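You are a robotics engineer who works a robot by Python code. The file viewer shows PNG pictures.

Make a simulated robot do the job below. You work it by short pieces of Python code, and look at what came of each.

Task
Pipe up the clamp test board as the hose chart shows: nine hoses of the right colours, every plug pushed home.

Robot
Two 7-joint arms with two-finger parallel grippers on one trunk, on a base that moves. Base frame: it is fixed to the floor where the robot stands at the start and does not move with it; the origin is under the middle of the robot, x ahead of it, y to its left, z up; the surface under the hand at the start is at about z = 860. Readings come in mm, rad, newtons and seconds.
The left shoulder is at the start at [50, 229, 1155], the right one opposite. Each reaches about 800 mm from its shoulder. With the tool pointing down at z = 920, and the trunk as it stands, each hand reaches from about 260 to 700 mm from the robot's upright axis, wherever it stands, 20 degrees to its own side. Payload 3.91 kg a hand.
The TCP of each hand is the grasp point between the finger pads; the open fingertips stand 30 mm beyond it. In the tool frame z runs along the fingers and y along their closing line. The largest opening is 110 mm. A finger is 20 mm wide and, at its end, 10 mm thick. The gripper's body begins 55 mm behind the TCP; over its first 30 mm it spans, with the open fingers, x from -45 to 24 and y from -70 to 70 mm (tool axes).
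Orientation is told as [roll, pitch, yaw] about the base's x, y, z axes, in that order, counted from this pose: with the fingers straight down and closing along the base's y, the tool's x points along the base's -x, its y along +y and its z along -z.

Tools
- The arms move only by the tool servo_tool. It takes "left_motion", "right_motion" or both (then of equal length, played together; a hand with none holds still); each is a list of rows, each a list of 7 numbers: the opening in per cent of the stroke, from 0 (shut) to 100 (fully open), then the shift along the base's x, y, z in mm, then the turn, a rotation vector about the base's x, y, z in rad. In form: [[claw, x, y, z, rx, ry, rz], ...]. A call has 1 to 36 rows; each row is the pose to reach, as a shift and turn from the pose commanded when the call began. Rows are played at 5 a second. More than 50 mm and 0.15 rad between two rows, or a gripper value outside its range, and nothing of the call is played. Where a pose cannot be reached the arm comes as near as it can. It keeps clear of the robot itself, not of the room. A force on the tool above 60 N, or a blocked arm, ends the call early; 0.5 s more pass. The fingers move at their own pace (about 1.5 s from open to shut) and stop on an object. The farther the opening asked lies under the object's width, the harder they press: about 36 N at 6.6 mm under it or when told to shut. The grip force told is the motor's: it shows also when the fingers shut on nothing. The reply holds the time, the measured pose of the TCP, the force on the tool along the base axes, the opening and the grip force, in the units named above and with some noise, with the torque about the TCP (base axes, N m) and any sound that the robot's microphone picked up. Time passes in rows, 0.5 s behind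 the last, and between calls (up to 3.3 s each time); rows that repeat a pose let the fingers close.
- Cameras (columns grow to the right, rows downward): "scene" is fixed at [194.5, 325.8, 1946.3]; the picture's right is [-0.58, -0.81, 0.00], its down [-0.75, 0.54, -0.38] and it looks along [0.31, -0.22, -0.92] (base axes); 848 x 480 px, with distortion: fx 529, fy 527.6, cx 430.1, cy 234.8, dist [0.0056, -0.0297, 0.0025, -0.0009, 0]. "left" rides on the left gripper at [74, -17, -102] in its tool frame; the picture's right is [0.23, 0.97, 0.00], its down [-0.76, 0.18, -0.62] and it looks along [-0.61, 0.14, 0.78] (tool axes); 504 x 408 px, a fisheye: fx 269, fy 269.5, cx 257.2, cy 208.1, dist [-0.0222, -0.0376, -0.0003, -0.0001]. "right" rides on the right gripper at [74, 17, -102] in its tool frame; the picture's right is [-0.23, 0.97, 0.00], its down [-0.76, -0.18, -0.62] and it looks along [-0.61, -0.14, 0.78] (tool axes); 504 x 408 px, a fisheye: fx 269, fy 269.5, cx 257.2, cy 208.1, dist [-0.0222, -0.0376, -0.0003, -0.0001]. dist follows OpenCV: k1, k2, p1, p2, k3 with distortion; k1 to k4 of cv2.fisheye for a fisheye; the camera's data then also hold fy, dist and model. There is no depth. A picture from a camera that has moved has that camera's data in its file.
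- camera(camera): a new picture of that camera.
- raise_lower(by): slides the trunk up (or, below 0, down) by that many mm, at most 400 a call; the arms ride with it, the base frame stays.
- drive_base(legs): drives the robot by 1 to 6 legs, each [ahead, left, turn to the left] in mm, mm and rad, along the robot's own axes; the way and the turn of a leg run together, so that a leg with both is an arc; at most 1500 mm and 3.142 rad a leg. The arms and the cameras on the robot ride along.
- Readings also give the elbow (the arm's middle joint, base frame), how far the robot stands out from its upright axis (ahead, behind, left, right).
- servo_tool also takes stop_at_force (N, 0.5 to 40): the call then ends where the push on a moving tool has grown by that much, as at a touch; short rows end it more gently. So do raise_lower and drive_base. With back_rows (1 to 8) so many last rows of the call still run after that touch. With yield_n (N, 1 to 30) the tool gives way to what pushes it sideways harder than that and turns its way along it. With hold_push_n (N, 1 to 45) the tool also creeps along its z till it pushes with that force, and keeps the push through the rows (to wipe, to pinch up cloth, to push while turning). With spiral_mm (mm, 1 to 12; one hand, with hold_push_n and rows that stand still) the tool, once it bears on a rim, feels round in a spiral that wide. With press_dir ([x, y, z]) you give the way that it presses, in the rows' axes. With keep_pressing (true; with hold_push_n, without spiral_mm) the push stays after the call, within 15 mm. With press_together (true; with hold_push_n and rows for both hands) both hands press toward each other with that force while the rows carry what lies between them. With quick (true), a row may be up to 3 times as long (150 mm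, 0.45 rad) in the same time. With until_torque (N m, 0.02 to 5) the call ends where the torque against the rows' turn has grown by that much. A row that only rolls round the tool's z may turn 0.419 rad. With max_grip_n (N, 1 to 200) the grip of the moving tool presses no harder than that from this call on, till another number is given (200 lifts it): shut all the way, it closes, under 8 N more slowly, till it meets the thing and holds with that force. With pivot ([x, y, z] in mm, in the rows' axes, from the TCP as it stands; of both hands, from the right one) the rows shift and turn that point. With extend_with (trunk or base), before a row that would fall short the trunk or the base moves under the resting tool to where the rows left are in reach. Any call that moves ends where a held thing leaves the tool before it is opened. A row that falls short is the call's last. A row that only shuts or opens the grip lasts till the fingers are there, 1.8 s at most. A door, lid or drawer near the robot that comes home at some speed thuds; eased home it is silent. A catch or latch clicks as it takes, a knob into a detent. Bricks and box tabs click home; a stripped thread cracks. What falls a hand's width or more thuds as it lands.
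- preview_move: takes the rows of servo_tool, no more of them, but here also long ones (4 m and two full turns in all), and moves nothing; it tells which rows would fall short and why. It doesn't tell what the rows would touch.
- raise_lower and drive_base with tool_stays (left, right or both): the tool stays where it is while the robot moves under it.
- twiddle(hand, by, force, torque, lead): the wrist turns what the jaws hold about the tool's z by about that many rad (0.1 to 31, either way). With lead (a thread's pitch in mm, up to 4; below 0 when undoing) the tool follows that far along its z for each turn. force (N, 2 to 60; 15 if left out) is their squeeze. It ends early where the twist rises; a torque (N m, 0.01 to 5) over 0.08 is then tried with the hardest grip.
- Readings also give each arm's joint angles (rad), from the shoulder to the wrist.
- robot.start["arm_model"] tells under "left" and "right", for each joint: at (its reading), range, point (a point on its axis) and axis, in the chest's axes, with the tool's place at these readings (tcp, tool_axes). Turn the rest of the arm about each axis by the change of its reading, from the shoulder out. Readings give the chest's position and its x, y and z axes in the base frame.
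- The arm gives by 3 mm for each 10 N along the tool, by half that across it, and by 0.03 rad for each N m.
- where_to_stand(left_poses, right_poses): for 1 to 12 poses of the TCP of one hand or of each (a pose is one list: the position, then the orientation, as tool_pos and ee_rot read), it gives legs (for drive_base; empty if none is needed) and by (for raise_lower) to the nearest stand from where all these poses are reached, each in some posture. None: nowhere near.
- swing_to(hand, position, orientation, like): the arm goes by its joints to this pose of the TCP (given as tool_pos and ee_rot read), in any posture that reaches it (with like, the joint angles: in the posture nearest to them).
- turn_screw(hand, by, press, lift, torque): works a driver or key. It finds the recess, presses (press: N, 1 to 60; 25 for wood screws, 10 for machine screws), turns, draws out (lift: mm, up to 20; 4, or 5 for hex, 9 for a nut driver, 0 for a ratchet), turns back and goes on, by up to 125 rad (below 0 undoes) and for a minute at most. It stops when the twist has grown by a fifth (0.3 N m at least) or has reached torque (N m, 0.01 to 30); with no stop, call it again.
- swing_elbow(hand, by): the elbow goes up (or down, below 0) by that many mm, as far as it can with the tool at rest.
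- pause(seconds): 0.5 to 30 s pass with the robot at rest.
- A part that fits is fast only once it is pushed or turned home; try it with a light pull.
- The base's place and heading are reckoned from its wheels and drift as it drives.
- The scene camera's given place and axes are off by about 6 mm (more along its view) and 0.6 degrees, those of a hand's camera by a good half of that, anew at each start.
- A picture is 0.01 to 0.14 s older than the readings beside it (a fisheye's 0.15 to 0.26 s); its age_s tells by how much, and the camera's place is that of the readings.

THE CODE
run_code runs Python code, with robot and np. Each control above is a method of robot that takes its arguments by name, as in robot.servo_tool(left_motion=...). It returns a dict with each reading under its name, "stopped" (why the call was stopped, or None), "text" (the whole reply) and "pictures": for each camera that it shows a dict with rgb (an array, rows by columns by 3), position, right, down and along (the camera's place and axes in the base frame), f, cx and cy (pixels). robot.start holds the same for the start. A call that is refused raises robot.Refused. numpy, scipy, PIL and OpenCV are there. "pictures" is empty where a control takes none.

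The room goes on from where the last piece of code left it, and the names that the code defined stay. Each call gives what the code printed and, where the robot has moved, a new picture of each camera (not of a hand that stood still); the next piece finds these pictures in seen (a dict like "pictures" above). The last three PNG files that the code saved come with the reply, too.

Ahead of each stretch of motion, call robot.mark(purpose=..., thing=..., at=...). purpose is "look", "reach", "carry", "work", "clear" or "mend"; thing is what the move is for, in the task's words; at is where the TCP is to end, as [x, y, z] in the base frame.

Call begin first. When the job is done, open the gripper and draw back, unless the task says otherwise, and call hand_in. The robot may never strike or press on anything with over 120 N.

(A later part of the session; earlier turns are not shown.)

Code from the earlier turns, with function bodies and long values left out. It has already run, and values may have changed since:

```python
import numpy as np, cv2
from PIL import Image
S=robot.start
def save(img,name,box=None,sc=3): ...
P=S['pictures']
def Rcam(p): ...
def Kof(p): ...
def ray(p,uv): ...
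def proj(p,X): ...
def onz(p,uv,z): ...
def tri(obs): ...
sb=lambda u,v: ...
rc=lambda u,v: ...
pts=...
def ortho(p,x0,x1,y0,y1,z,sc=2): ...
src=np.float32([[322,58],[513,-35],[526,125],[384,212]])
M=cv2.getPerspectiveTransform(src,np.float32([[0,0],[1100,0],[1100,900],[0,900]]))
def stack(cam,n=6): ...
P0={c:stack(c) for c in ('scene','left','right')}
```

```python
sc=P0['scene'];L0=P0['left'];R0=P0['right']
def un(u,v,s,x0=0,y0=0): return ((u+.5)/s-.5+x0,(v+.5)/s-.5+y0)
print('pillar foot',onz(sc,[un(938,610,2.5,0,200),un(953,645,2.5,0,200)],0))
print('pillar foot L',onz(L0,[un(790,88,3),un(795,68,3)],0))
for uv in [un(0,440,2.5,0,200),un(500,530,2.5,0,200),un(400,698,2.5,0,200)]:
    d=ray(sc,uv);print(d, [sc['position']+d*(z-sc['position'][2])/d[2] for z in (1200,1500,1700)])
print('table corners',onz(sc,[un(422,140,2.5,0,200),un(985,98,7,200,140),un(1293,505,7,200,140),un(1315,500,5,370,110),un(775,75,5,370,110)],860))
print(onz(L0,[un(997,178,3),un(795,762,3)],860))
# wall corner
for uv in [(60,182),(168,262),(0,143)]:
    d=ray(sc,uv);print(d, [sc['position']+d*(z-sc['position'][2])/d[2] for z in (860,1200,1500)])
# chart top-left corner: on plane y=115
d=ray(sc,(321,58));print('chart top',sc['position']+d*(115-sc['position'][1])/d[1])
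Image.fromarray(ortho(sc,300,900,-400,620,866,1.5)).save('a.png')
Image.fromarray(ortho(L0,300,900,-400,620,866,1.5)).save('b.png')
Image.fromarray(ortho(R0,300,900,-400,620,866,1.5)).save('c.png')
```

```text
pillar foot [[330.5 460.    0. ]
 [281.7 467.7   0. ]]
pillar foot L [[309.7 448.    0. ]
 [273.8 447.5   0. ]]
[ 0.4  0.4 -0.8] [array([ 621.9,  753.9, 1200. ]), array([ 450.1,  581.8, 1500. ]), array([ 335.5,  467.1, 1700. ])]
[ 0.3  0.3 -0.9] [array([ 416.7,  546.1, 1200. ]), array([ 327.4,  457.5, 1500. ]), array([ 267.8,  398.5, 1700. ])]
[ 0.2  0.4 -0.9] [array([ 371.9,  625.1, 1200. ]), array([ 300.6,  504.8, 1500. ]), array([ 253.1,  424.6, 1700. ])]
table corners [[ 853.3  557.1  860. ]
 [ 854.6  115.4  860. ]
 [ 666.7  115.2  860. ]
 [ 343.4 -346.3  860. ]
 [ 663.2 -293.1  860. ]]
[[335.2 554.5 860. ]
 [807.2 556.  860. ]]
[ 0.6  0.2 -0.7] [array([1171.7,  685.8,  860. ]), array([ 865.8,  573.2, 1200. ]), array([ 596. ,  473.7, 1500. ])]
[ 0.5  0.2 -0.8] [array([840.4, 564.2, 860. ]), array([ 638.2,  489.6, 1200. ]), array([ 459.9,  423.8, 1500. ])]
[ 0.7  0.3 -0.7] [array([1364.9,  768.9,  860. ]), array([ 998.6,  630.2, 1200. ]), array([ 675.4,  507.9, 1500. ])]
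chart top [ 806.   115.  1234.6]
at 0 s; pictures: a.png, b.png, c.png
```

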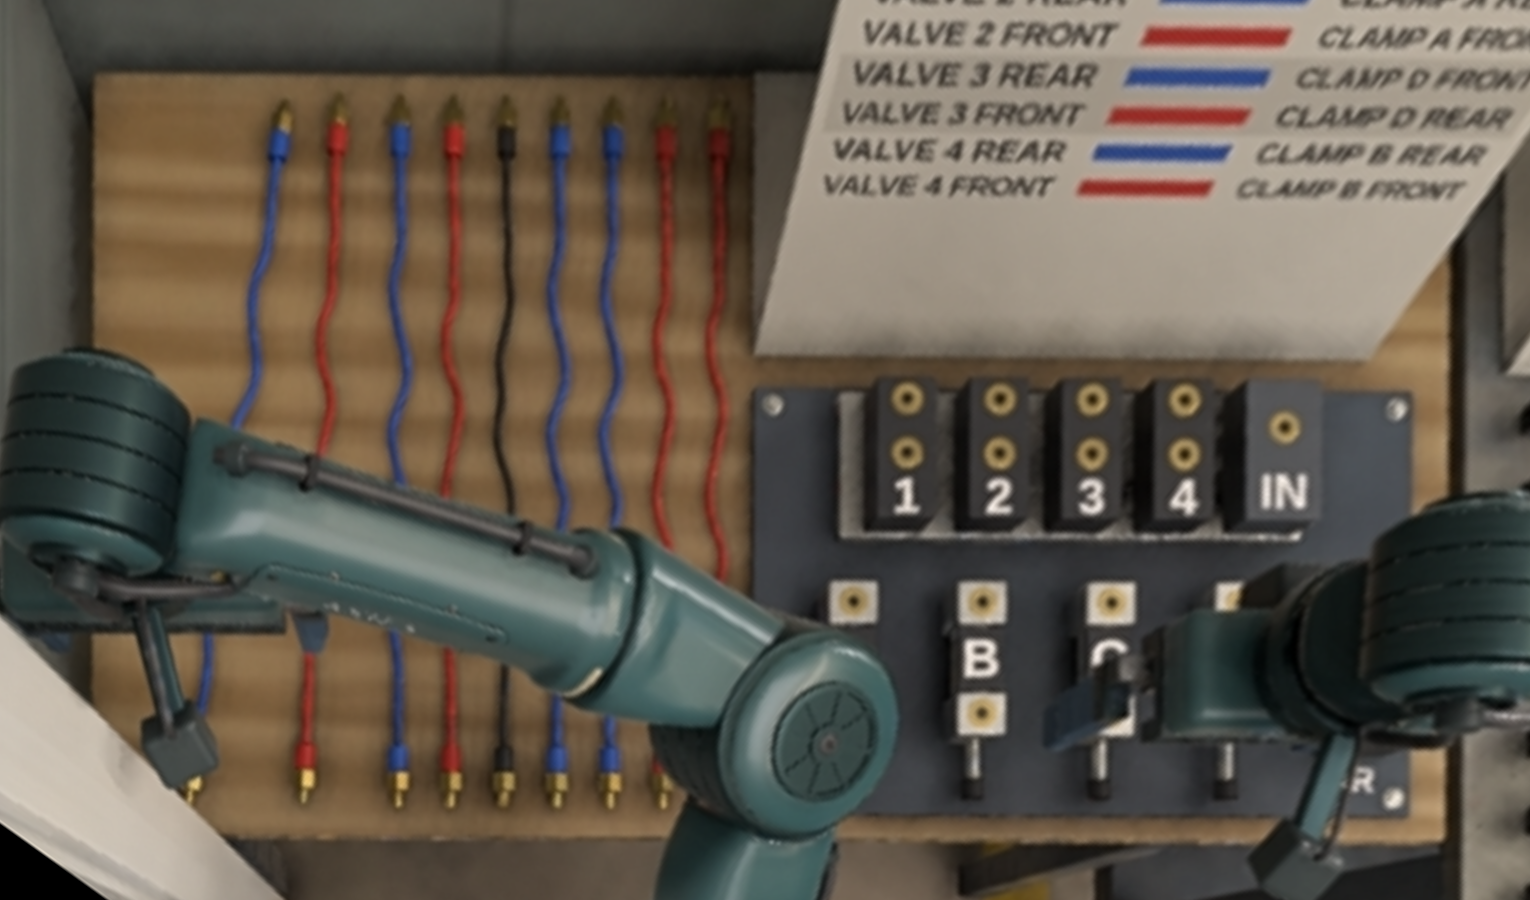

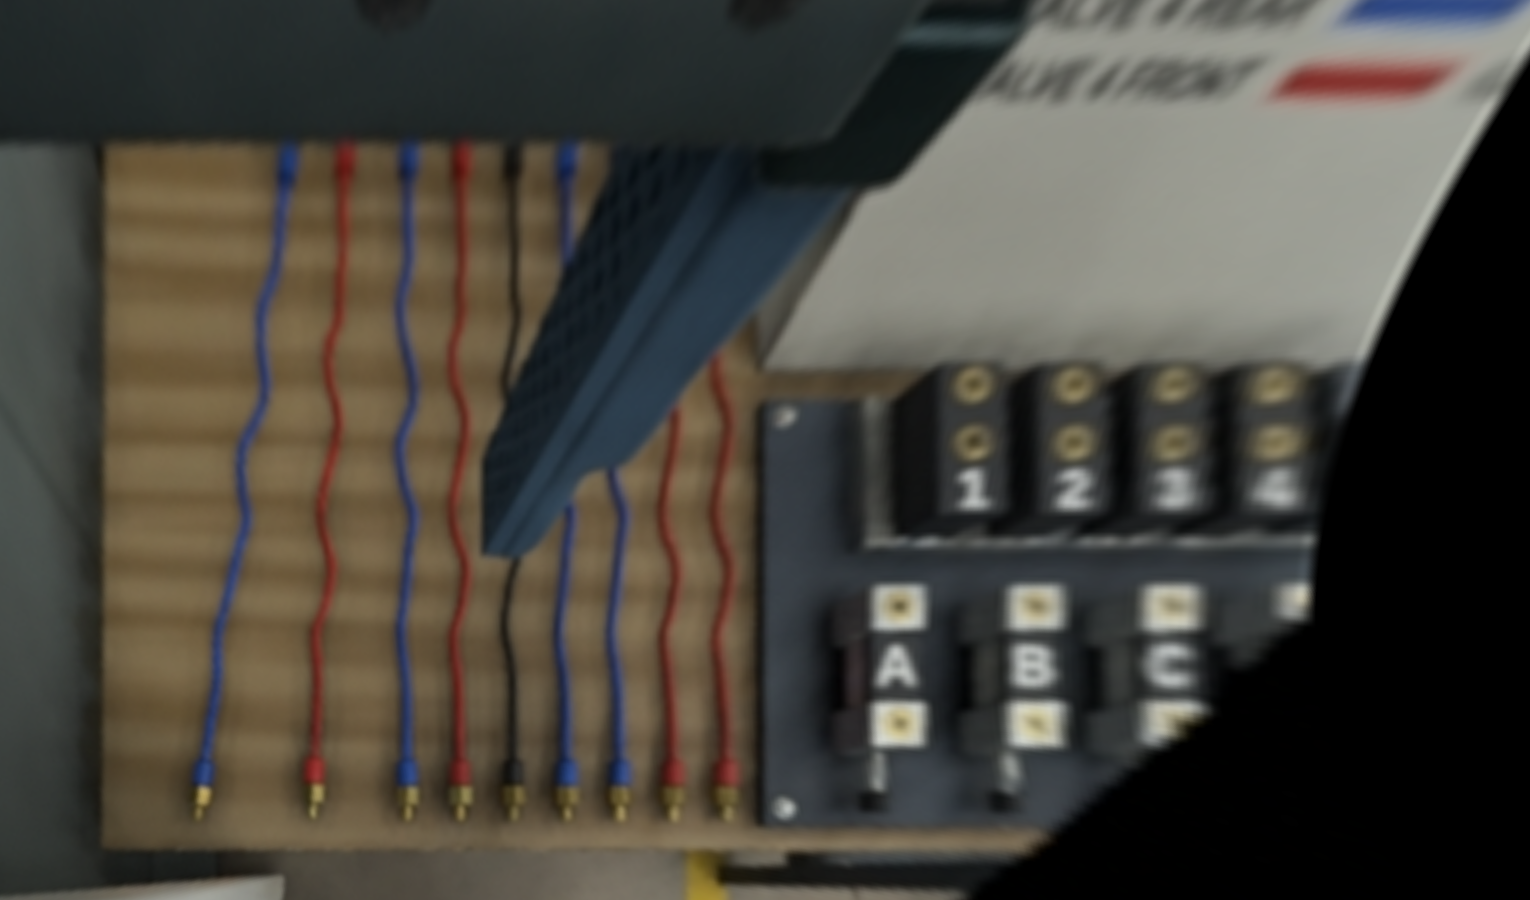

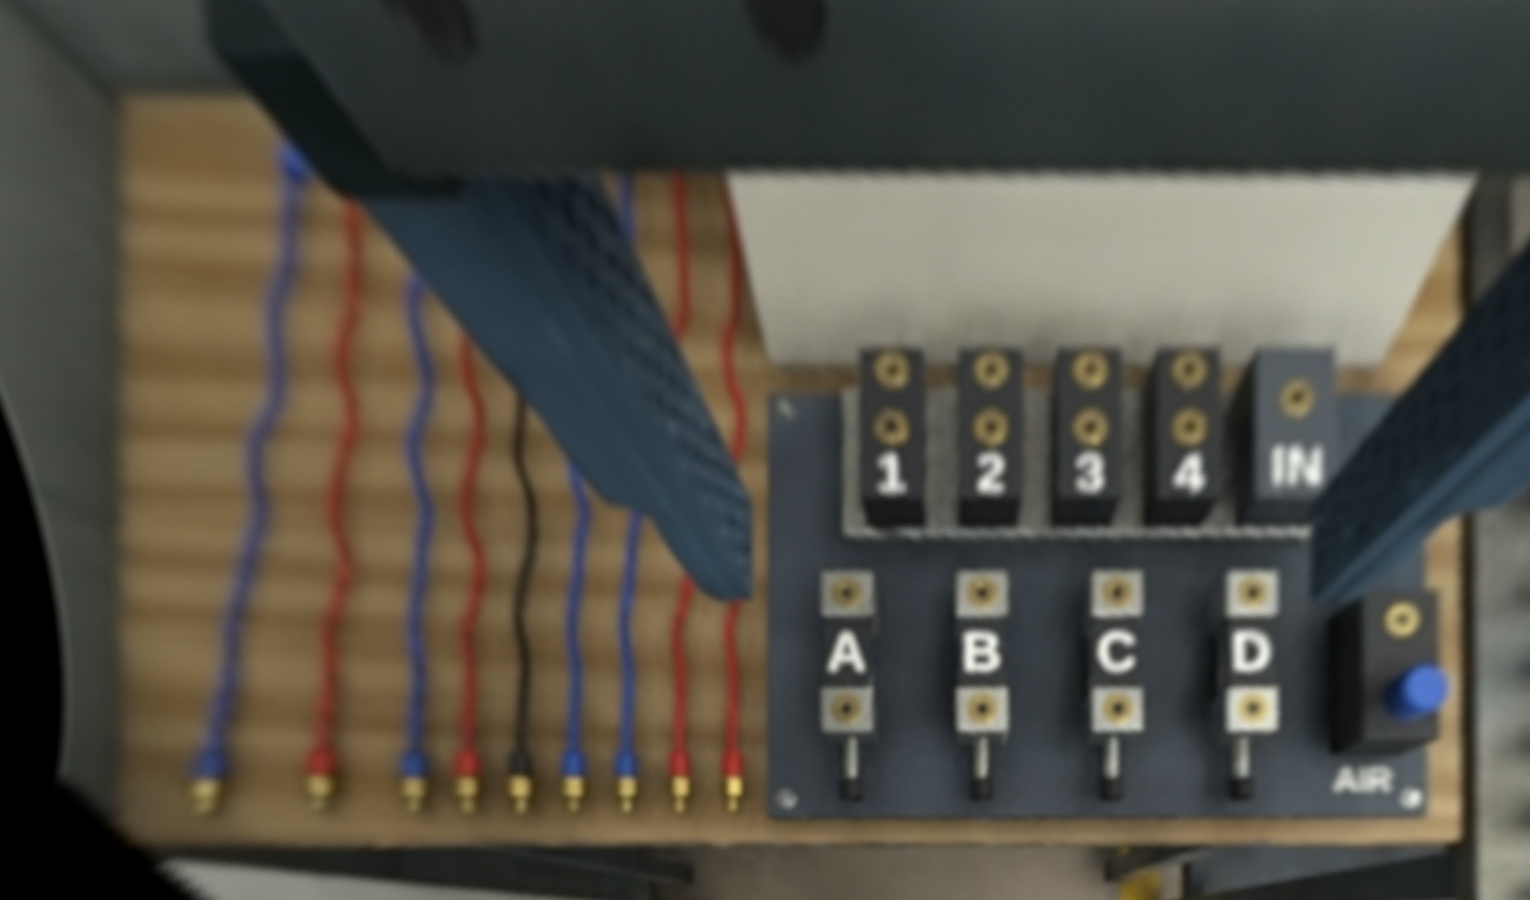

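```python
from scipy.spatial.transform import Rotation as Ro, Slerp
from scipy.optimize import least_squares
AM=S['arm_model']
D0=np.diag([-1.,1,-1])
def rv(v): return Ro.from_rotvec(v).as_matrix()
def rod(a,t):
    K=np.array([[0,-a[2],a[1]],[a[2],0,-a[0]],[-a[1],a[0],0]]);return np.eye(3)+np.sin(t)*K+(1-np.cos(t))*K@K
def fk(h,q,chest=np.array([0,0,1155.]),full=False):
    m=AM[h];R=np.eye(3);t=np.zeros(3);pts=[];axs=[]
    for i in range(7):
        a=np.array(m['axis'][i]);a=a/np.linalg.norm(a);p=np.array(m['point'][i])
        pts.append(R@p+t+chest);axs.append(R@a)
        Ri=rod(a,q[i]-m['at'][i]);t=t+R@(p-Ri@p);R=R@Ri
    X=R@np.array(m['tcp'])+t+chest;Rt=R@np.array(m['tool_axes']).T
    return (X,Rt,np.array(pts),np.array(axs)) if full else (X,Rt)
def ik(h,X,R,q0,chest=np.array([0,0,1155.]),w=.5,it=100):
    lo,hi=np.array(AM[h]['range']).T;q=np.clip(np.array(q0,float),lo+1e-3,hi-1e-3)
    def f(x):
        p,r=fk(h,x,chest);return np.r_[p-X,200*Ro.from_matrix(r@R.T).as_rotvec(),w*(x-q)]
    def J(x):
        p,r,pts,ax=fk(h,x,chest,True);return np.r_[np.cross(ax,p-pts).T,200*ax.T,w*np.eye(7)]
    s=least_squares(f,q,J,bounds=(lo,hi),max_nfev=it)
    return s.x,np.linalg.norm(s.fun[:6])
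def Rz(a): return rv([0,0,np.radians(a)])
def Ry(a): return rv([0,np.radians(a),0])
def Rins(yaw,th): return Rz(yaw)@Ry(-th)@D0          # plug nose down, fingers lean toward heading yaw, camera below
def Rpick(nose,th): return Rz(nose+180)@Ry(90-th)@D0  # plug lies flat with nose heading 'nose', camera on top
def eul(R): return Ro.from_matrix(R@D0.T).as_euler('xyz')
def Rof(e): return Ro.from_euler('xyz',e).as_matrix()@D0
_,_,pts,_=fk('left',AM['left']['at'],full=True)
print(np.linalg.norm(pts[3]-pts[1]),np.linalg.norm(pts[5]-pts[3]))
rng=np.random.default_rng(0)
def sols(h,X,R,chest,n=25):
    lo,hi=np.array(AM[h]['range']).T;out=[]
    for i in range(n):
        q,e=ik(h,X,R,rng.uniform(lo,hi),chest,w=.05,it=60)
        out.append((e,q,fk(h,q,chest,True)[2][3]))
    return sorted(out,key=lambda t:t[0])
np.set_printoptions(precision=2)
def show(name,G,R,chest,n=16,h='left'):
    X=np.array(G)-R[:,2]*22
    o=sols(h,X,R,np.array(chest,float),n);g=[a for a in o if a[0]<1]
    print(name,G,'n ok',len(g),'best',round(o[0][0],1))
    for e,q,el in sorted(g,key=lambda a:a[2][2])[::max(1,len(g)//5)]: print('   ',q,el.round())
for ch in ([0,0,1155],[80,0,1155]):
    print('CHEST',ch)
    show('far',[815,212,867],Rpick(0,40),ch)
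    show('far',[815,430,867],Rpick(0,40),ch)
    show('near',[390,212,867],Rpick(180,40),ch)
    show('near',[390,490,867],Rpick(180,40),ch)
    show('V1R',[621,23,930],Rins(-20,40),ch)
    show('CR',[497,-119,910],Rins(-30,40),ch)
print('wheel',onz(sc,[(555,358),(575,345),(470,422)],250),onz(sc,[(555,358),(575,345),(470,422)],100))
```

```text
310.68443797525487 300.6939473950216
CHEST [0, 0, 1155]
far [815, 212, 867] n ok 0 best 9.5
far [815, 430, 867] n ok 0 best 38.0
near [390, 212, 867] n ok 8 best 0.0
    [ 1.33  0.56 -1.66  1.21  2.   -1.98  0.71] [ 315.  376. 1088.]
    [ 1.51  0.52 -1.99  1.21 -0.94  1.84 -2.52] [ 327.  367. 1129.]
    [ 1.76 -0.4   2.54  1.21  0.6   1.66  2.78] [ 338.  118. 1192.]
    [ 1.76 -0.4   2.54  1.21  0.6   1.66  2.78] [ 338.  118. 1192.]
    [ 1.76 -0.4   2.54  1.21  0.6   1.66  2.78] [ 338.  118. 1192.]
    [ 1.76 -0.4   2.54  1.21  0.6   1.66  2.78] [ 338.  118. 1192.]
    [ 1.76 -0.4   2.54  1.21 -2.55 -1.66 -0.36] [ 338.  118. 1192.]
    [ 1.76 -0.39  2.57  1.21  0.57  1.65  2.8 ] [ 339.  122. 1195.]
near [390, 490, 867] n ok 12 best 0.0
    [1.22 0.12 1.42 0.71 1.27 2.01 2.21] [ 338.  285. 1053.]
    [1.25 0.11 1.51 0.71 1.18 1.98 2.22] [ 341.  284. 1061.]
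    [1.43 0.14 1.97 0.71 0.74 1.83 2.33] [ 350.  292. 1104.]
    [ 1.46  0.77 -2.08  0.71  1.87 -2.01 -0.14] [ 281.  433. 1121.]
    [ 1.49  0.76 -2.15  0.71 -1.22  1.99  2.99] [ 284.  432. 1125.]
    [ 1.57  0.25  2.44  0.71 -2.86 -1.74 -0.65] [ 347.  318. 1140.]
V1R [621, 23, 930] n ok 10 best 0.0
    [ 0.71 -0.13 -0.37  1.49  0.1  -1.5   0.09] [263. 181. 934.]
    [ 0.88  0.15 -0.74  1.49  0.42 -1.41  0.42] [297. 261. 969.]
    [ 1.27  0.37 -1.35  1.49  0.8  -1.14  0.82] [ 334.  324. 1073.]
    [ 1.58  0.38 -1.78  1.49  1.   -0.91  1.03] [ 346.  324. 1154.]
    [ 1.77  0.31 -2.06  1.49 -2.02  0.74 -1.98] [ 347.  307. 1205.]
CR [497, -119, 910] n ok 9 best 0.0
    [ 0.91  0.03 -1.13  1.67  0.4  -1.45  0.75] [300. 221. 971.]
    [ 0.92  0.04 -1.14  1.67  0.41 -1.45  0.76] [302. 223. 974.]
    [ 0.97  0.06 -1.19  1.67  0.45 -1.42  0.81] [310. 229. 985.]
    [ 1.04  0.08 -1.27  1.67  0.51 -1.39  0.88] [ 321.  236. 1003.]
    [ 1.16  0.11 -1.4   1.67  0.6  -1.32  0.99] [ 336.  244. 1034.]
    [ 1.19  0.12 -1.42  1.67 -2.53  1.31 -2.13] [ 339.  246. 1042.]
    [ 1.54  0.1  -1.8   1.67 -2.32  1.07 -1.83] [ 360.  241. 1141.]
    [ 1.79  0.01 -2.06  1.67  0.95 -0.85  1.52] [ 355.  214. 1213.]
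    [ 2.12 -0.26 -2.43  1.67 -2.12  0.48 -1.23] [ 310.  136. 1297.]
CHEST [80, 0, 1155]
far [815, 212, 867] n ok 10 best 0.0
    [ 0.78 -0.2   0.29  1.08 -0.21 -0.94  2.95] [359. 172. 953.]
    [ 0.84 -0.32  0.54  1.08 -0.33 -0.9   2.78] [363. 140. 969.]
    [ 1.08  0.46 -1.15  1.08  0.53 -0.81 -2.36] [ 387.  350. 1028.]
    [ 1.25  0.5  -1.49  1.08  0.65 -0.72 -2.17] [ 398.  359. 1067.]
    [ 1.71  0.29 -2.53  1.08  0.89 -0.36 -1.47] [ 430.  306. 1182.]
far [815, 430, 867] n ok 12 best 0.0
    [ 0.92  0.22  0.42  0.77  0.22 -0.92  2.57] [380. 303. 987.]
    [ 0.94  0.58 -0.55  0.77 -2.27  0.72 -0.13] [ 355.  390. 1013.]
    [ 1.03  0.66 -0.87  0.77 -2.08  0.62 -0.03] [ 354.  407. 1035.]
    [ 1.24  0.73 -1.44  0.77 -1.75  0.46  0.08] [ 361.  421. 1077.]
    [ 1.43  0.71 -1.94  0.77 -1.37  0.31  0.08] [ 373.  418. 1113.]
    [ 1.57  0.09  2.35  0.77 -1.12 -0.59  1.66] [ 437.  271. 1141.]
near [390, 212, 867] n ok 4 best 0.0
    [ 1.08  0.75 -1.36  1.62  1.9  -2.01  0.98] [ 344.  425. 1045.]
    [ 1.08  0.75 -1.36  1.62 -1.24  2.01 -2.16] [ 344.  425. 1045.]
    [ 1.08  0.75 -1.36  1.62 -1.24  2.01 -2.16] [ 344.  425. 1045.]
    [ 1.45  0.73 -1.88  1.62 -1.02  1.75 -2.29] [ 371.  422. 1119.]
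near [390, 490, 867] n ok 6 best 0.0
    [ 1.05 -0.06  1.3   1.24 -1.83 -1.94 -1.28] [ 402.  230. 1005.]
    [ 1.21 -0.08  1.55  1.24  1.1   1.79  1.92] [ 421.  223. 1046.]
    [ 1.28 -0.08  1.66  1.24  1.    1.72  1.96] [ 427.  224. 1066.]
    [ 1.43  1.12 -1.87  1.24  1.75 -2.01  0.11] [ 279.  500. 1127.]
    [ 1.43  1.12 -1.87  1.24  1.75 -2.01  0.11] [ 279.  500. 1127.]
    [ 1.66  1.06 -2.26  1.24  1.91 -1.88  0.08] [ 294.  493. 1157.]
V1R [621, 23, 930] n ok 6 best 0.0
    [ 1.14  0.46 -1.27  1.84  0.66 -1.34  0.95] [ 393.  349. 1042.]
    [ 1.16  0.46 -1.29  1.84 -2.47  1.34 -2.18] [ 395.  350. 1046.]
    [ 1.29  0.49 -1.44  1.84  0.73 -1.26  1.06] [ 403.  356. 1078.]
    [ 1.31  0.49 -1.46  1.84  0.74 -1.25  1.07] [ 404.  357. 1083.]
    [ 1.34  0.49 -1.5   1.84  0.75 -1.23  1.1 ] [ 406.  357. 1091.]
    [ 1.72  0.44 -1.95  1.84  0.89 -0.96  1.37] [ 417.  343. 1192.]
CR [497, -119, 910] n ok 8 best 0.0
    [ 0.35 -0.25 -0.85  1.92 -0.13 -1.67  0.32] [245. 139. 881.]
    [ 0.45 -0.17 -0.92  1.92 -0.03 -1.68  0.45] [274. 162. 888.]
    [ 0.63 -0.05 -1.05  1.92  0.13 -1.67  0.66] [319. 195. 911.]
    [ 1.21  0.12 -1.53  1.92  0.57 -1.45  1.25] [ 420.  246. 1046.]
    [ 1.24  0.12 -1.56  1.92 -2.56  1.44 -1.86] [ 424.  246. 1055.]
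    [ 1.28  0.12 -1.59  1.92 -2.54  1.42 -1.83] [ 427.  246. 1064.]
    [ 1.32  0.12 -1.63  1.92 -2.51  1.39 -1.8 ] [ 430.  245. 1076.]
    [ 1.61  0.06 -1.88  1.92 -2.37  1.19 -1.55] [ 441.  229. 1163.]
wheel [[ 192.13 -158.52  250.  ]
 [ 186.11 -237.41  250.  ]
 [ 196.59  175.77  250.  ]] [[ 191.92 -201.35  100.  ]
 [ 185.37 -287.22  100.  ]
 [ 196.77  162.5   100.  ]]
at 0 s; pictures: none, as the robot has not moved
```

```python
save(sc['rgb'],'a.png',(440,200,700,480),4)
save(R0['rgb'],'b.png',(60,0,504,130),3.4)
Image.fromarray(ortho(sc,-200,700,-700,600,0,1.1)).save('c.png')
print(onz(sc,[(565,304),(533,302)],0),onz(sc,[(557,107),(540,0)],860))
Xf=np.array([815,212,867.])
for y,th in ((212,35),(430,35)):
    R=Rpick(0,th);X=np.array([815,y,867.])-R[:,2]*25
    print(robot.where_to_stand(left_poses=[list(X)+list(eul(R))])['text'])
```

```text
[[ 322.85 -392.81   -0.  ]
 [ 399.13 -299.43    0.  ]] [[ 656.62 -391.53  860.  ]
 [ 952.43 -587.1   860.  ]]
legs: [[75.0, 0.0, 0.0], [0.0, 0.0, -0.262]]
by: 0.0
legs: [[75.0, 75.0, 0.0], [0.0, 0.0, -0.262]]
by: -100.0
at 0 s; pictures: scene, a.png, b.png, c.png
```

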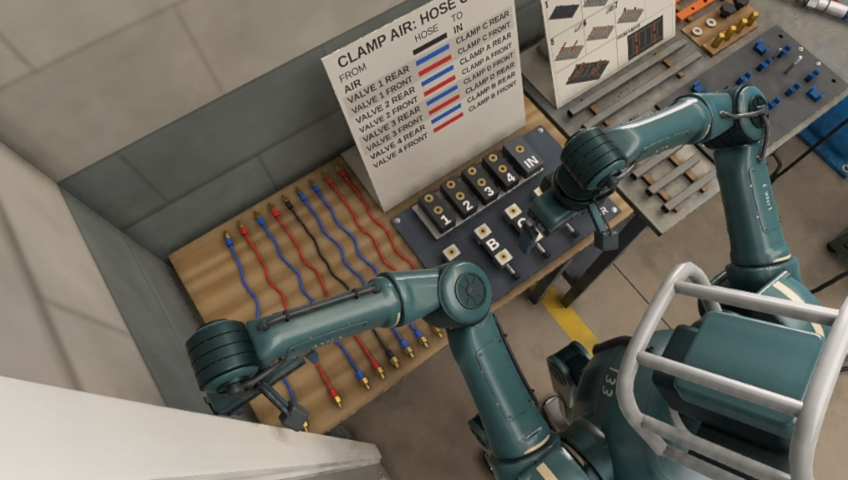

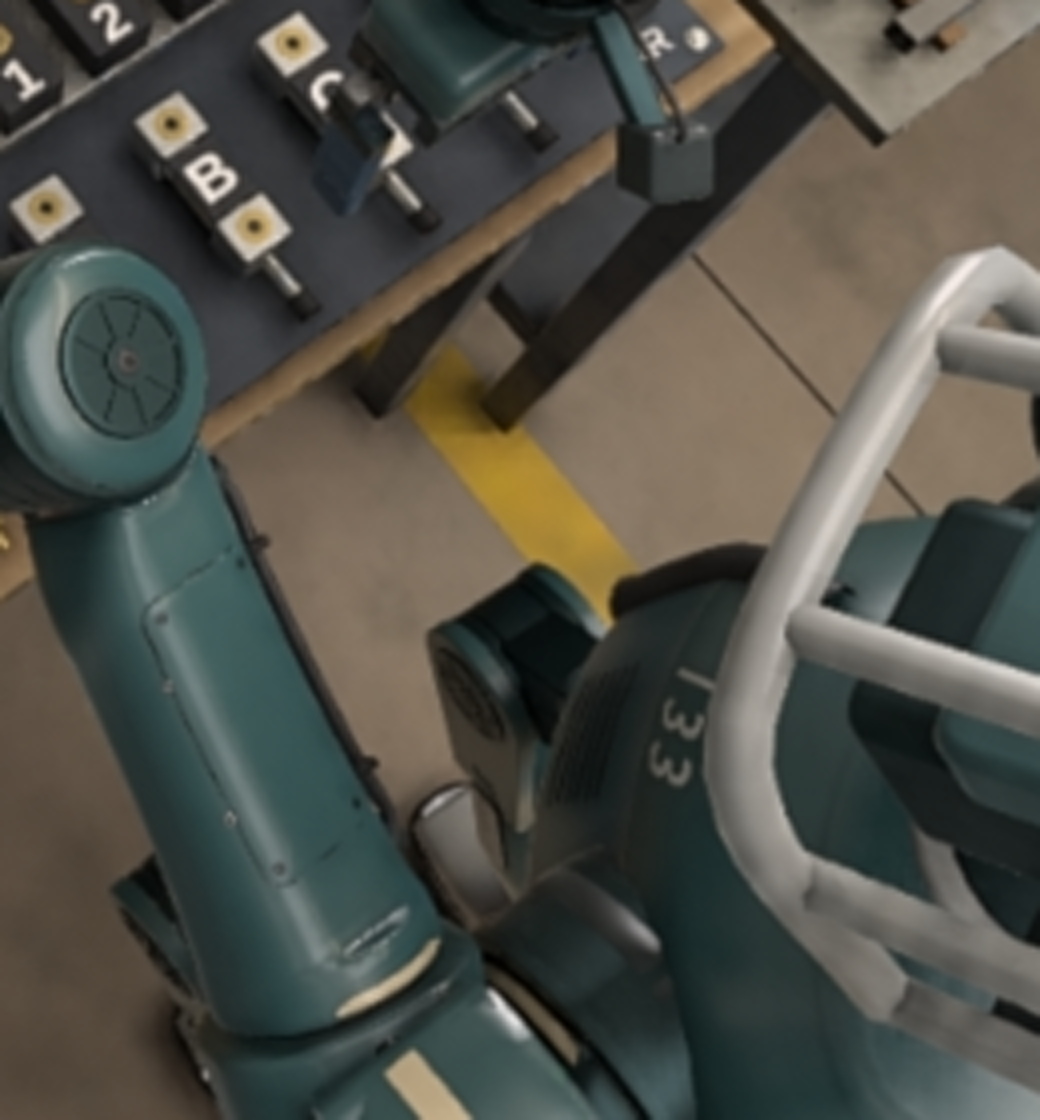

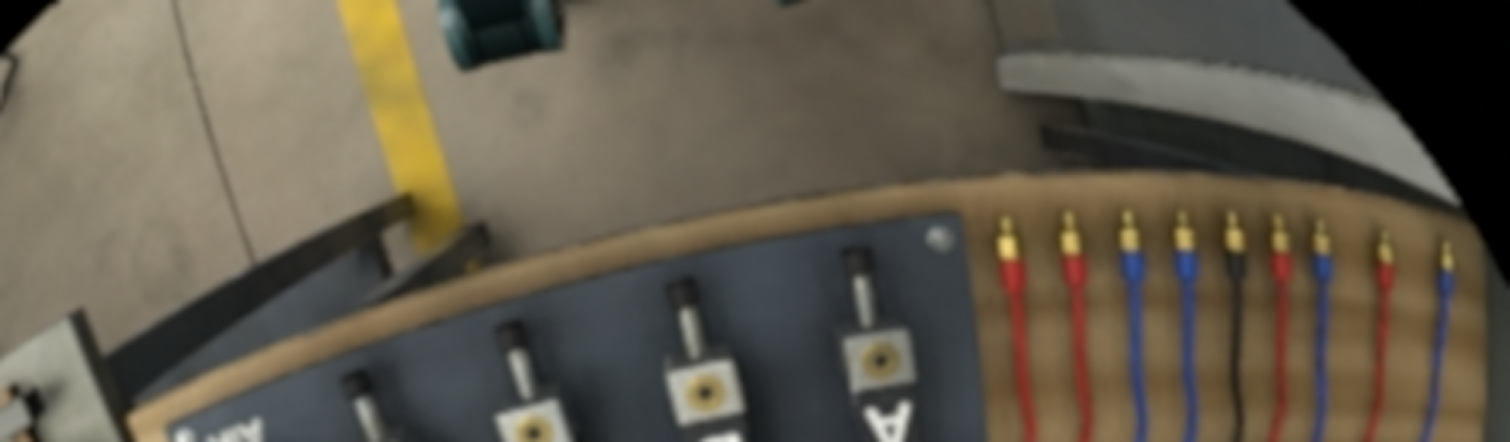

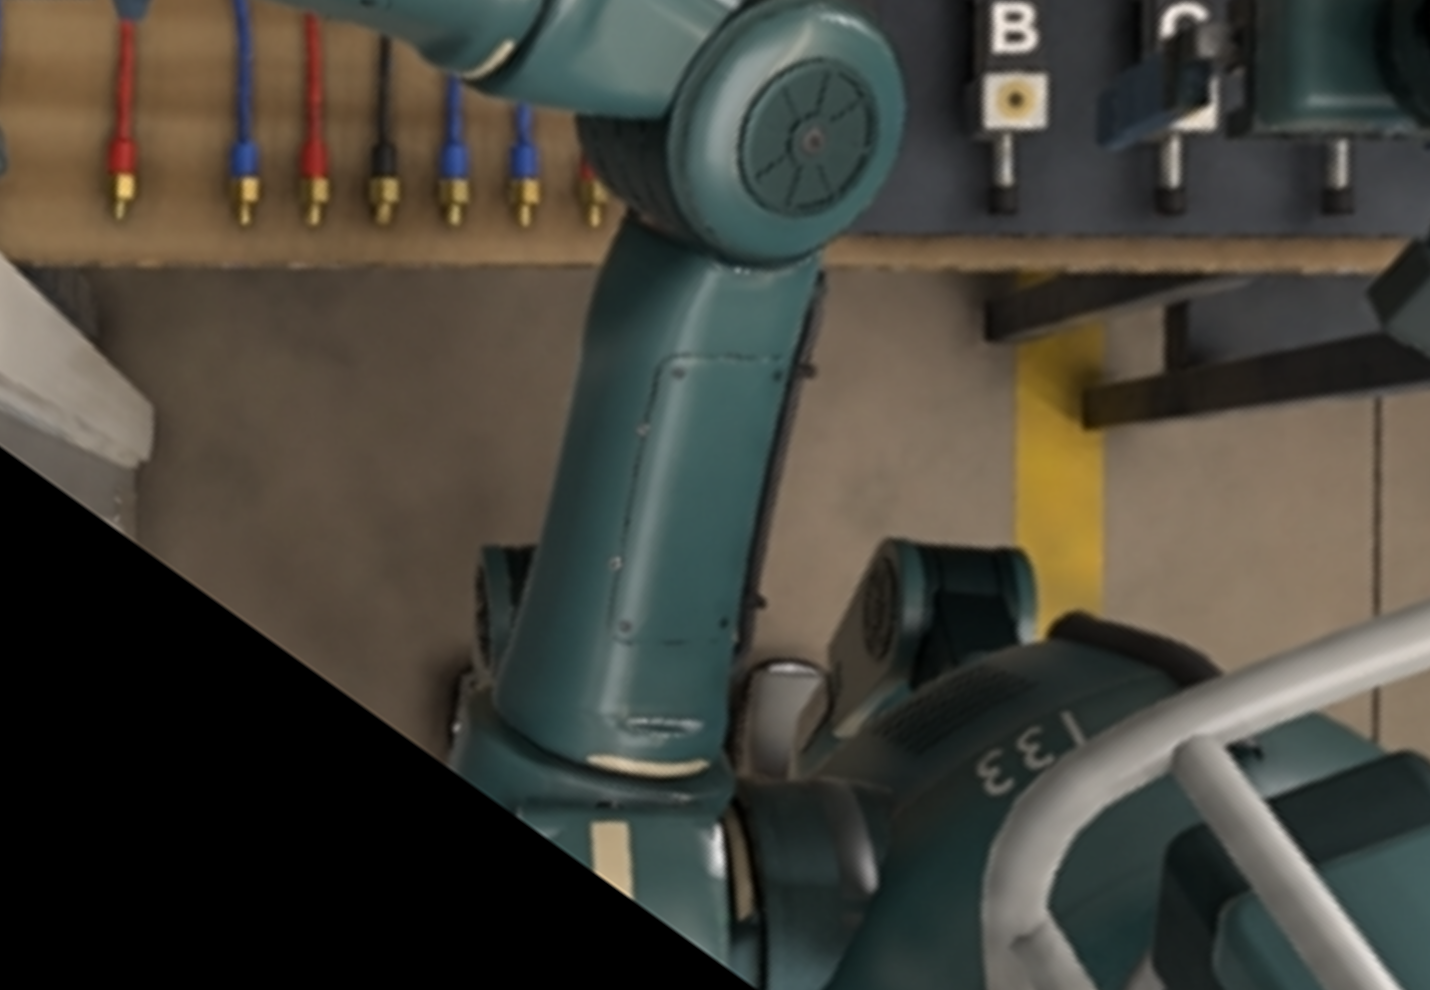

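```python
robot.mark(purpose='reach',thing='blue hose',at=[474,423,1208])
r=robot.drive_base(legs=[[80,-20,0]])
print(r['text'])
last=r
```

```text
clock: 1.4
left_tool_pos: [474.5, 423.4, 1208.0]
left_ee_rot: [0.0, 0.0, -0.001]
left_ft_force: [-1.0, -0.9, -0.8]
left_ft_torque: [-0.01, 0.01, -0.01]
left_gripper_width: 110.1
left_grip_force: 0.1
left_joint angles: [1.911, -0.218, 1.206, 1.503, -1.906, -2.011, -1.422]
left_elbow: [414.9, 161.5, 1265.6]
right_tool_pos: [430.2, -55.2, 1205.5]
right_ee_rot: [0.002, -0.001, -0.001]
right_ft_force: [0.4, -0.6, -0.4]
right_ft_torque: [0.01, 0.01, 0.01]
right_gripper_width: 109.9
right_grip_force: 0.0
right_joint angles: [2.058, 0.351, -1.344, 1.709, -1.04, 1.866, -1.649]
right_elbow: [389.3, -339.9, 1294.6]
trunk travel left (down, up): [-375.0, 128.0]
robot x, y, heading: [79.5, -16.9, -0.003]
stands out: [441.0, 295.0, 513.0, 378.0]
chest position: [78.6, -19.6, 1155.0]
chest axes: [[1.0, 0.0005, -0.0006], [-0.0005, 1.0, 0.0002], [0.0006, -0.0002, 1.0]]
at 1 s; pictures: scene, right, left
```

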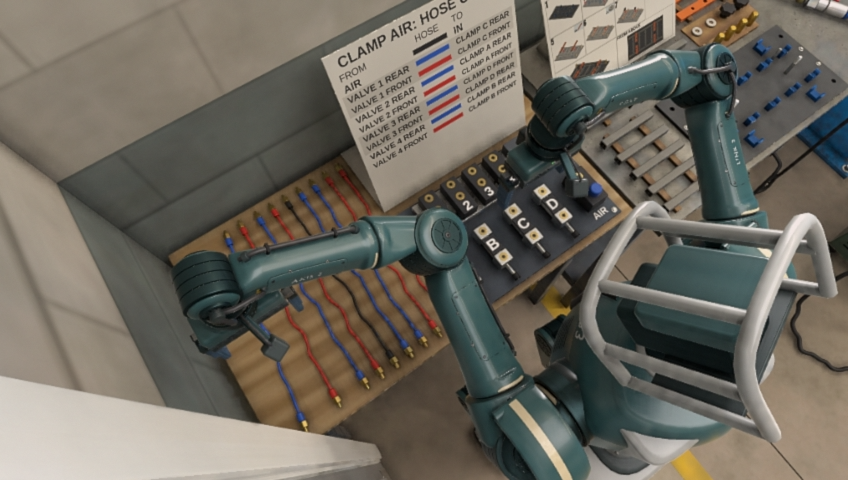

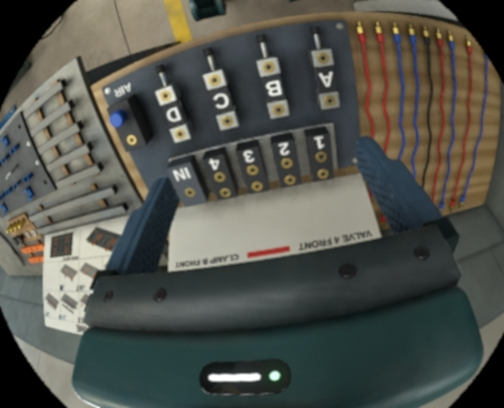

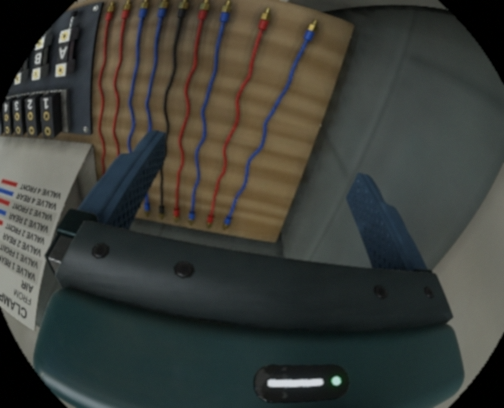

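```python
P1={c:stack(c,4) for c in ('scene','left','right')}
CH=np.array(last['chest position'])
def pose(h,r=None):
    r=r or last
    return np.array(r[h+'_tool_pos'],float),Rof(r[h+'_ee_rot'])
def qof(h,r=None): return np.array((r or last)[h+'_joint angles'])
def jpath(h,q0,q1,n=10):
    for s in np.linspace(0,1,n+1):
        q=q0+(q1-q0)*s;X,R,pts,_=fk(h,q,CH,True)
        print('%.1f'%s,'tcp',X.round(),'z',R[:,2],'cam',(X+R@[74,0,-102]).round(),'el',pts[3].round(),'wr',pts[5].round())
TH=35
Rf=Rpick(0,TH);Xh=np.array([815,212,867.])-Rf[:,2]*25+[-20,5,70]
for q0 in ([1.25,0.5,-1.49,1.08,0.65,-0.72,-2.17],[1.35,0.5,-1.7,1.08,-2.4,0.72,0.9]):
    q1,e=ik('left',Xh,Rf,q0,CH);print(q1,e);jpath('left',qof('left'),q1)
Rr=Rins(85,32);Xr=np.array([500,-385,1120.])
q,e=ik('right',Xr,Rr,qof('right'),CH);print(q,e);jpath('right',qof('right'),q,5)
```

```text
[ 1.3   0.68 -1.45  1.36  0.59 -0.81 -2.11] 0.000739009979340499
0.0 tcp [ 474.  423. 1208.] z [-0. -0. -1.] cam [ 400.  423. 1310.] el [ 415.  161. 1264.] wr [ 474.  424. 1398.]
0.1 tcp [ 484.  479. 1265.] z [ 0.2   0.32 -0.93] cam [ 391.  451. 1346.] el [ 423.  186. 1252.] wr [ 446.  418. 1441.]
0.2 tcp [ 495.  510. 1340.] z [ 0.33  0.62 -0.72] cam [ 391.  463. 1395.] el [ 428.  210. 1238.] wr [ 432.  393. 1476.]
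0.3 tcp [ 514.  507. 1418.] z [ 0.42  0.81 -0.42] cam [ 404.  453. 1449.] el [ 431.  233. 1222.] wr [ 435.  354. 1497.]
0.4 tcp [ 551.  467. 1481.] z [ 0.51  0.85 -0.1 ] cam [ 436.  419. 1495.] el [ 432.  256. 1205.] wr [ 454.  306. 1500.]
0.5 tcp [ 608.  401. 1508.] z [0.64 0.76 0.14] cam [ 487.  366. 1518.] el [ 430.  278. 1186.] wr [ 487.  257. 1481.]
0.6 tcp [ 677.  324. 1484.] z [0.78 0.57 0.25] cam [ 555.  304. 1505.] el [ 426.  300. 1167.] wr [ 529.  215. 1436.]
0.7 tcp [ 745.  255. 1403.] z [0.91 0.36 0.19] cam [ 627.  247. 1447.] el [ 418.  322. 1147.] wr [ 572.  187. 1367.]
0.8 tcp [ 794.  210. 1275.] z [ 0.98  0.18 -0.01] cam [ 691.  209. 1348.] el [ 407.  344. 1127.] wr [ 607.  176. 1276.]
0.9 tcp [ 806.  197. 1117.] z [ 0.96  0.06 -0.29] cam [ 730.  198. 1217.] el [ 392.  366. 1108.] wr [ 625.  186. 1171.]
1.0 tcp [775. 217. 951.] z [ 0.82 -0.   -0.57] cam [ 733.  217. 1070.] el [ 374.  389. 1091.] wr [ 619.  217. 1060.]
[ 1.39  0.68 -1.59  1.36 -2.52  0.77  1.11] 0.0011879793710809453
0.0 tcp [ 474.  423. 1208.] z [-0. -0. -1.] cam [ 400.  423. 1310.] el [ 415.  161. 1264.] wr [ 474.  424. 1398.]
0.1 tcp [ 425.  509. 1282.] z [-0.09  0.49 -0.87] cam [ 367.  430. 1361.] el [ 422.  186. 1255.] wr [ 443.  416. 1447.]
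0.2 tcp [ 370.  543. 1393.] z [-0.29  0.82 -0.49] cam [ 345.  420. 1411.] el [ 427.  210. 1243.] wr [ 425.  386. 1486.]
0.3 tcp [ 335.  509. 1516.] z [-0.47  0.88  0.03] cam [ 337.  396. 1460.] el [ 429.  233. 1230.] wr [ 425.  342. 1510.]
0.4 tcp [ 344.  413. 1618.] z [-0.52  0.65  0.55] cam [ 349.  354. 1507.] el [ 430.  255. 1215.] wr [ 443.  289. 1514.]
0.5 tcp [ 408.  281. 1664.] z [-0.37  0.23  0.9 ] cam [ 388.  291. 1540.] el [ 429.  277. 1199.] wr [ 478.  236. 1493.]
0.6 tcp [ 517.  151. 1631.] z [-0.03 -0.22  0.97] cam [ 460.  217. 1540.] el [ 425.  299. 1181.] wr [ 522.  193. 1446.]
0.7 tcp [ 641.   64. 1515.] z [ 0.39 -0.54  0.75] cam [ 556.  152. 1487.] el [ 418.  321. 1163.] wr [ 567.  166. 1373.]
0.8 tcp [ 744.   45. 1337.] z [ 0.74 -0.61  0.3 ] cam [ 652.  121. 1377.] el [ 409.  344. 1144.] wr [ 604.  160. 1280.]
0.9 tcp [ 794.  101. 1134.] z [ 0.89 -0.4  -0.2 ] cam [ 720.  143. 1227.] el [ 395.  367. 1126.] wr [ 624.  177. 1172.]
1.0 tcp [775. 217. 951.] z [ 0.82 -0.   -0.57] cam [ 733.  217. 1070.] el [ 378.  390. 1110.] wr [ 619.  217. 1060.]
[ 0.94  0.98 -0.13  2.02 -1.29  2.01 -3.  ] 163.74062788155445
0.0 tcp [ 429.  -55. 1206.] z [ 0.  0. -1.] cam [ 355.  -55. 1307.] el [ 390. -337. 1298.] wr [ 429.  -55. 1396.]
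0.2 tcp [ 437.  -85. 1204.] z [-0.06  0.19 -0.98] cam [ 372. -124. 1305.] el [ 400. -375. 1238.] wr [ 448. -121. 1391.]
0.4 tcp [ 449. -128. 1198.] z [-0.07  0.35 -0.93] cam [ 390. -196. 1286.] el [ 392. -412. 1179.] wr [ 462. -195. 1375.]
0.6 tcp [ 459. -182. 1183.] z [-0.02  0.47 -0.88] cam [ 401. -268. 1255.] el [ 366. -447. 1128.] wr [ 463. -271. 1352.]
0.8 tcp [ 460. -242. 1165.] z [ 0.07  0.51 -0.86] cam [ 399. -335. 1224.] el [ 328. -478. 1090.] wr [ 448. -339. 1328.]
1.0 tcp [ 450. -302. 1148.] z [ 0.17  0.48 -0.86] cam [ 385. -396. 1201.] el [ 281. -505. 1069.] wr [ 418. -393. 1312.]
at 1 s; pictures: none, as the robot has not moved
```

```python
from scipy.interpolate import CubicSpline, PchipInterpolator
from scipy.spatial.transform import RotationSpline
def pct(mm): return float(np.clip(mm/110*100,0,100))
def dense(way,n=400):
    # way: list of (X,R,opening_mm); smooth curve through them
    X=np.array([w[0] for w in way],float);Rs=Ro.from_matrix(np.array([w[1] for w in way]));O=np.array([w[2] for w in way],float)
    d=np.maximum(np.linalg.norm(np.diff(X,axis=0),axis=1)/45,(Rs[1:]*Rs[:-1].inv()).magnitude()/.14)+1e-3
    t=np.r_[0,np.cumsum(d)];s=np.linspace(0,t[-1],n)
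    return PchipInterpolator(t,X)(s),Slerp(t,Rs)(s),np.interp(s,t,O)
def sample(way,mm=42,rad=.135,n=None,ease=True):
    X,Rs,O=dense(way)
    c=np.maximum(np.linalg.norm(np.diff(X,axis=0),axis=1)/mm,(Rs[1:]*Rs[:-1].inv()).magnitude()/rad)+1e-6
    c=np.r_[0,np.cumsum(c)];T=c[-1]
    if n is None: n=int(np.ceil(T+(1.1 if ease else 0)))
    w=np.ones(n)
    if ease and n>=3: w[0]=.6;w[-1]=.35 if n>3 else .5
    u=np.cumsum(w)/w.sum()*T
    k=np.interp(u,c,np.arange(len(c)))
    Xs=np.array([np.interp(k,np.arange(len(c)),X[:,i]) for i in range(3)]).T
    return list(zip(Xs,Slerp(np.arange(len(c)),Rs)(np.clip(k,0,len(c)-1)).as_matrix(),np.interp(k,np.arange(len(c)),O)))
def torows(ps,X0,R0):
    return [[pct(o)]+list(map(float,X-X0))+list(map(float,Ro.from_matrix(R@R0.T).as_rotvec())) for X,R,o in ps]
def follow(h,ps,q=None,every=3):
    q=qof(h) if q is None else q
    for i,(X,R,o) in enumerate(ps):
        q,e=ik(h,X,R,q,CH)
        if i%every==0 or i==len(ps)-1 or e>1: print(i,X.round(),q,'err %.1f'%e,'el',fk(h,q,CH,True)[2][3].round())
    return q
X0,R0_=pose('right')
Rr=rv([np.radians(40),0,0])@Ry(0)@D0;Rr=Rz(15)@Rr;Xr=np.array([480,-400,1150.])
psr=sample([(X0,R0_,110),(Xr,Rr,110)]);follow('right',psr)
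print(robot.preview_move(right_motion=torows(psr,X0,R0_)))
X0,Rl=pose('left')
for sg in (1,-1):
    ps=sample([(X0,Rl,110),(np.array([620,300,1130.]),Ry(-27)@Rz(90*sg)@D0,60),(Xh,Rf,26)])
    print('turn',sg,len(ps));follow('left',ps);print(robot.preview_move(left_motion=torows(ps,X0,Rl))['text'])
```

```text
0 [ 434.  -78. 1202.] [ 2.03  0.45 -1.32  1.76 -1.04  1.85 -1.7 ] err 0.0 el [ 385. -365. 1286.]
3 [ 450. -194. 1183.] [ 1.86  0.88 -1.22  1.88 -1.01  1.81 -2.06] err 0.0 el [ 329. -476. 1222.]
6 [ 467. -309. 1165.] [ 1.71  1.18 -1.17  1.72 -0.92  1.85 -2.55] err 0.0 el [ 260. -529. 1181.]
9 [ 480. -400. 1150.] [ 1.62  1.26 -1.17  1.42 -0.86  1.98 -2.93] err 0.0 el [ 240. -538. 1168.]
{'stopped': None, 'text': 'every row is in reach', 'every row is in reach': '', 'pictures': {}}
turn 1 26
0 [ 481.  417. 1206.] [ 1.92 -0.23  1.23  1.5  -1.89 -2.01 -1.32] err 0.0 el [ 413.  156. 1267.]
3 [ 516.  383. 1195.] [ 1.92 -0.3   1.28  1.53 -1.76 -2.   -0.83] err 0.0 el [ 410.  135. 1263.]
6 [ 550.  352. 1177.] [ 1.88 -0.39  1.32  1.59 -1.6  -1.93 -0.36] err 0.0 el [ 406.  108. 1250.]
8 [ 574.  333. 1162.] [ 1.7  -0.4   1.13  1.61 -1.35 -2.01 -0.03] err 3.3 el [ 418.  105. 1201.]
9 [ 586.  324. 1154.] [ 1.63 -0.4   1.07  1.61 -1.24 -2.01  0.15] err 7.2 el [ 420.  104. 1181.]
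10 [ 598.  315. 1146.] [ 1.54 -0.4   0.98  1.62 -1.13 -2.01  0.34] err 8.8 el [ 421.  104. 1156.]
11 [ 610.  307. 1137.] [ 1.44 -0.4   0.87  1.64 -1.01 -2.01  0.54] err 6.6 el [ 419.  102. 1129.]
12 [ 622.  299. 1129.] [ 1.35 -0.4   0.79  1.66 -0.92 -2.01  0.73] err 1.0 el [ 416.  101. 1106.]
15 [ 658.  276. 1097.] [ 1.23 -0.4   0.75  1.65 -0.67 -1.91  1.23] err 0.0 el [ 408.  101. 1073.]
18 [ 695.  255. 1057.] [ 1.08 -0.4   0.69  1.62 -0.46 -1.72  1.7 ] err 0.0 el [ 392.  100. 1033.]
21 [ 732.  235. 1010.] [ 0.94 -0.4   0.63  1.54 -0.32 -1.44  2.14] err 0.0 el [372.  99. 997.]
24 [770. 219. 958.] [ 0.85 -0.4   0.6   1.39 -0.29 -1.09  2.57] err 0.0 el [357.  99. 976.]
25 [775. 217. 951.] [ 0.84 -0.4   0.6   1.36 -0.3  -1.05  2.63] err 0.0 el [356.  99. 975.]
left hand would fall short: row 10, 11, 12, 13, 26 (row 10: joint 2, 6 at its end (1 is at the shoulder); short by 14.0 mm and 0.105 rad; another posture of the arm reaches the last pose; with extend_with the robot looks for a place from which the rows are in reach)
turn -1 26
0 [ 481.  417. 1206.] [ 1.91 -0.25  1.21  1.51 -1.89 -1.99 -1.47] err 0.0 el [ 414.  151. 1263.]
3 [ 516.  383. 1195.] [ 1.89 -0.38  1.24  1.58 -1.79 -1.89 -1.73] err 0.0 el [ 407.  111. 1252.]
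6 [ 551.  352. 1177.] [ 1.64 -0.4   0.98  1.64 -1.46 -2.   -2.  ] err 0.0 el [ 419.  104. 1186.]
7 [ 562.  343. 1169.] [ 1.59 -0.4   0.94  1.64 -1.37 -2.01 -2.08] err 3.6 el [ 420.  103. 1173.]
8 [ 574.  333. 1162.] [ 1.54 -0.4   0.91  1.65 -1.28 -2.01 -2.15] err 6.3 el [ 420.  103. 1159.]
9 [ 586.  324. 1154.] [ 1.49 -0.4   0.87  1.65 -1.19 -2.01 -2.22] err 7.4 el [ 420.  102. 1145.]
10 [ 598.  315. 1146.] [ 1.44 -0.4   0.84  1.66 -1.09 -2.01 -2.29] err 6.8 el [ 419.  102. 1131.]
11 [ 610.  307. 1137.] [ 1.39 -0.4   0.81  1.66 -1.   -2.01 -2.37] err 4.6 el [ 418.  102. 1117.]
12 [ 622.  299. 1129.] [ 1.35 -0.4   0.77  1.67 -0.92 -2.01 -2.44] err 0.4 el [ 415.  101. 1104.]
15 [ 658.  276. 1097.] [ 1.16 -0.4   0.61  1.67 -0.73 -1.86 -2.62] err 0.0 el [ 401.   99. 1054.]
18 [ 695.  255. 1057.] [ 1.   -0.4   0.52  1.64 -0.57 -1.64 -2.86] err 0.0 el [ 381.   99. 1012.]
21 [ 732.  235. 1010.] [ 0.81 -0.24  0.3   1.55 -0.3  -1.43 -3.  ] err 0.0 el [361. 141. 961.]
24 [770. 219. 958.] [ 0.72  0.1  -0.11  1.39  0.07 -1.15 -3.  ] err 0.0 el [347. 239. 936.]
25 [775. 217. 951.] [ 0.72  0.14 -0.16  1.36  0.11 -1.1  -3.  ] err 0.0 el [347. 251. 937.]
left hand would fall short: row 9, 10, 11, 12 (row 9: joint 2, 6 at its end (1 is at the shoulder); short by 9.0 mm and 0.07 rad; another posture of the arm reaches the last pose; with extend_with the robot looks for a place from which the rows are in reach)
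at 1 s; pictures: scene
```

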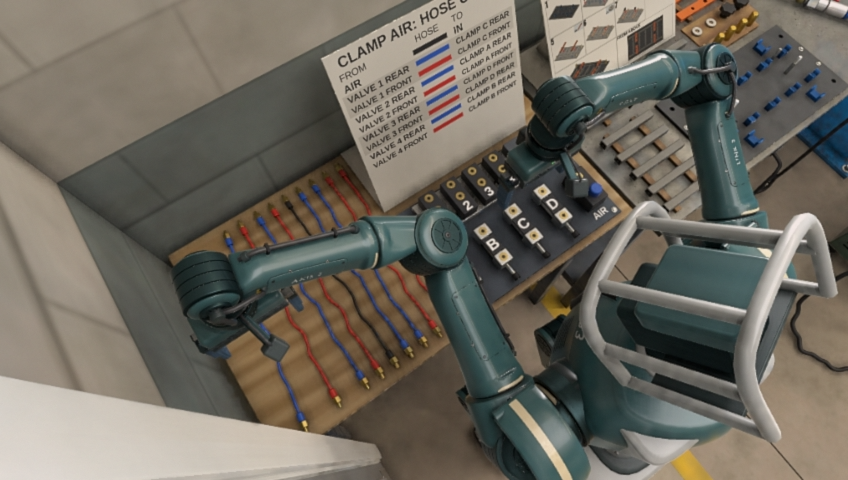

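```python
X0,Rl=pose('left')
Xm=np.array([720,260,1110.]);Rm=Ry(-62)@Rz(-115)@D0
ps=sample([(X0,Rl,110),(np.array([610,340,1165.]),Ry(-38)@Rz(-50)@D0,70),(Xm,Rm,28)])
qm=follow('left',ps);print(len(ps),robot.preview_move(left_motion=torows(ps,X0,Rl))['text'])
Xh=np.array([815,212,867.])-Rf[:,2]*25+[-25,8,75]
qh,e=ik('left',Xh,Rf,[1.2,0.45,-1.3,1.2,0.6,-0.8,-2.2],CH);print(qh,e)
jpath('left',qm,qh,6)
```

```text
0 [ 485.  417. 1205.] [ 1.91 -0.25  1.21  1.52 -1.86 -1.98 -1.45] err 0.0 el [ 414.  151. 1263.]
3 [ 536.  387. 1191.] [ 1.88 -0.39  1.26  1.63 -1.64 -1.82 -1.63] err 0.0 el [ 407.  109. 1251.]
6 [ 583.  358. 1175.] [ 1.62 -0.4   1.02  1.72 -1.19 -1.91 -1.8 ] err 0.0 el [ 420.  104. 1179.]
9 [ 625.  330. 1159.] [ 1.41 -0.4   0.86  1.77 -0.82 -1.89 -1.94] err 0.0 el [ 418.  102. 1120.]
12 [ 662.  304. 1142.] [ 1.21 -0.4   0.7   1.77 -0.6  -1.75 -2.11] err 0.0 el [ 406.  100. 1068.]
15 [ 696.  279. 1124.] [ 1.07 -0.4   0.61  1.75 -0.41 -1.57 -2.35] err 0.0 el [ 391.  100. 1031.]
18 [ 720.  260. 1110.] [ 0.98 -0.37  0.55  1.72 -0.26 -1.43 -2.57] err 0.0 el [ 381.  106. 1006.]
19 every row is in reach
[ 1.21  0.69 -1.29  1.39  0.56 -0.87 -2.2 ] 0.0005144200693994063
0.0 tcp [ 720.  260. 1110.] z [ 0.88  0.   -0.47] cam [ 645.  327. 1185.] el [ 381.  106. 1006.] wr [ 552.  260. 1199.]
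0.2 tcp [ 740.  226. 1206.] z [ 0.96  0.01 -0.27] cam [ 654.  283. 1278.] el [ 398.  154. 1011.] wr [ 557.  225. 1256.]
0.3 tcp [ 750.  172. 1248.] z [ 0.99 -0.06 -0.15] cam [ 661.  222. 1321.] el [ 408.  202. 1020.] wr [ 563.  182. 1277.]
0.5 tcp [ 761.  123. 1231.] z [ 0.98 -0.13 -0.15] cam [ 675.  166. 1313.] el [ 410.  251. 1031.] wr [ 575.  147. 1260.]
0.7 tcp [ 775.  107. 1164.] z [ 0.96 -0.16 -0.25] cam [ 698.  138. 1259.] el [ 404.  299. 1043.] wr [ 593.  136. 1211.]
0.8 tcp [ 782.  138. 1065.] z [ 0.91 -0.11 -0.4 ] cam [ 720.  154. 1174.] el [ 390.  346. 1057.] wr [ 610.  159. 1142.]
1.0 tcp [770. 220. 956.] z [ 0.82 -0.   -0.57] cam [ 728.  220. 1075.] el [ 367.  391. 1071.] wr [ 614.  220. 1065.]
at 1 s; pictures: scene
```

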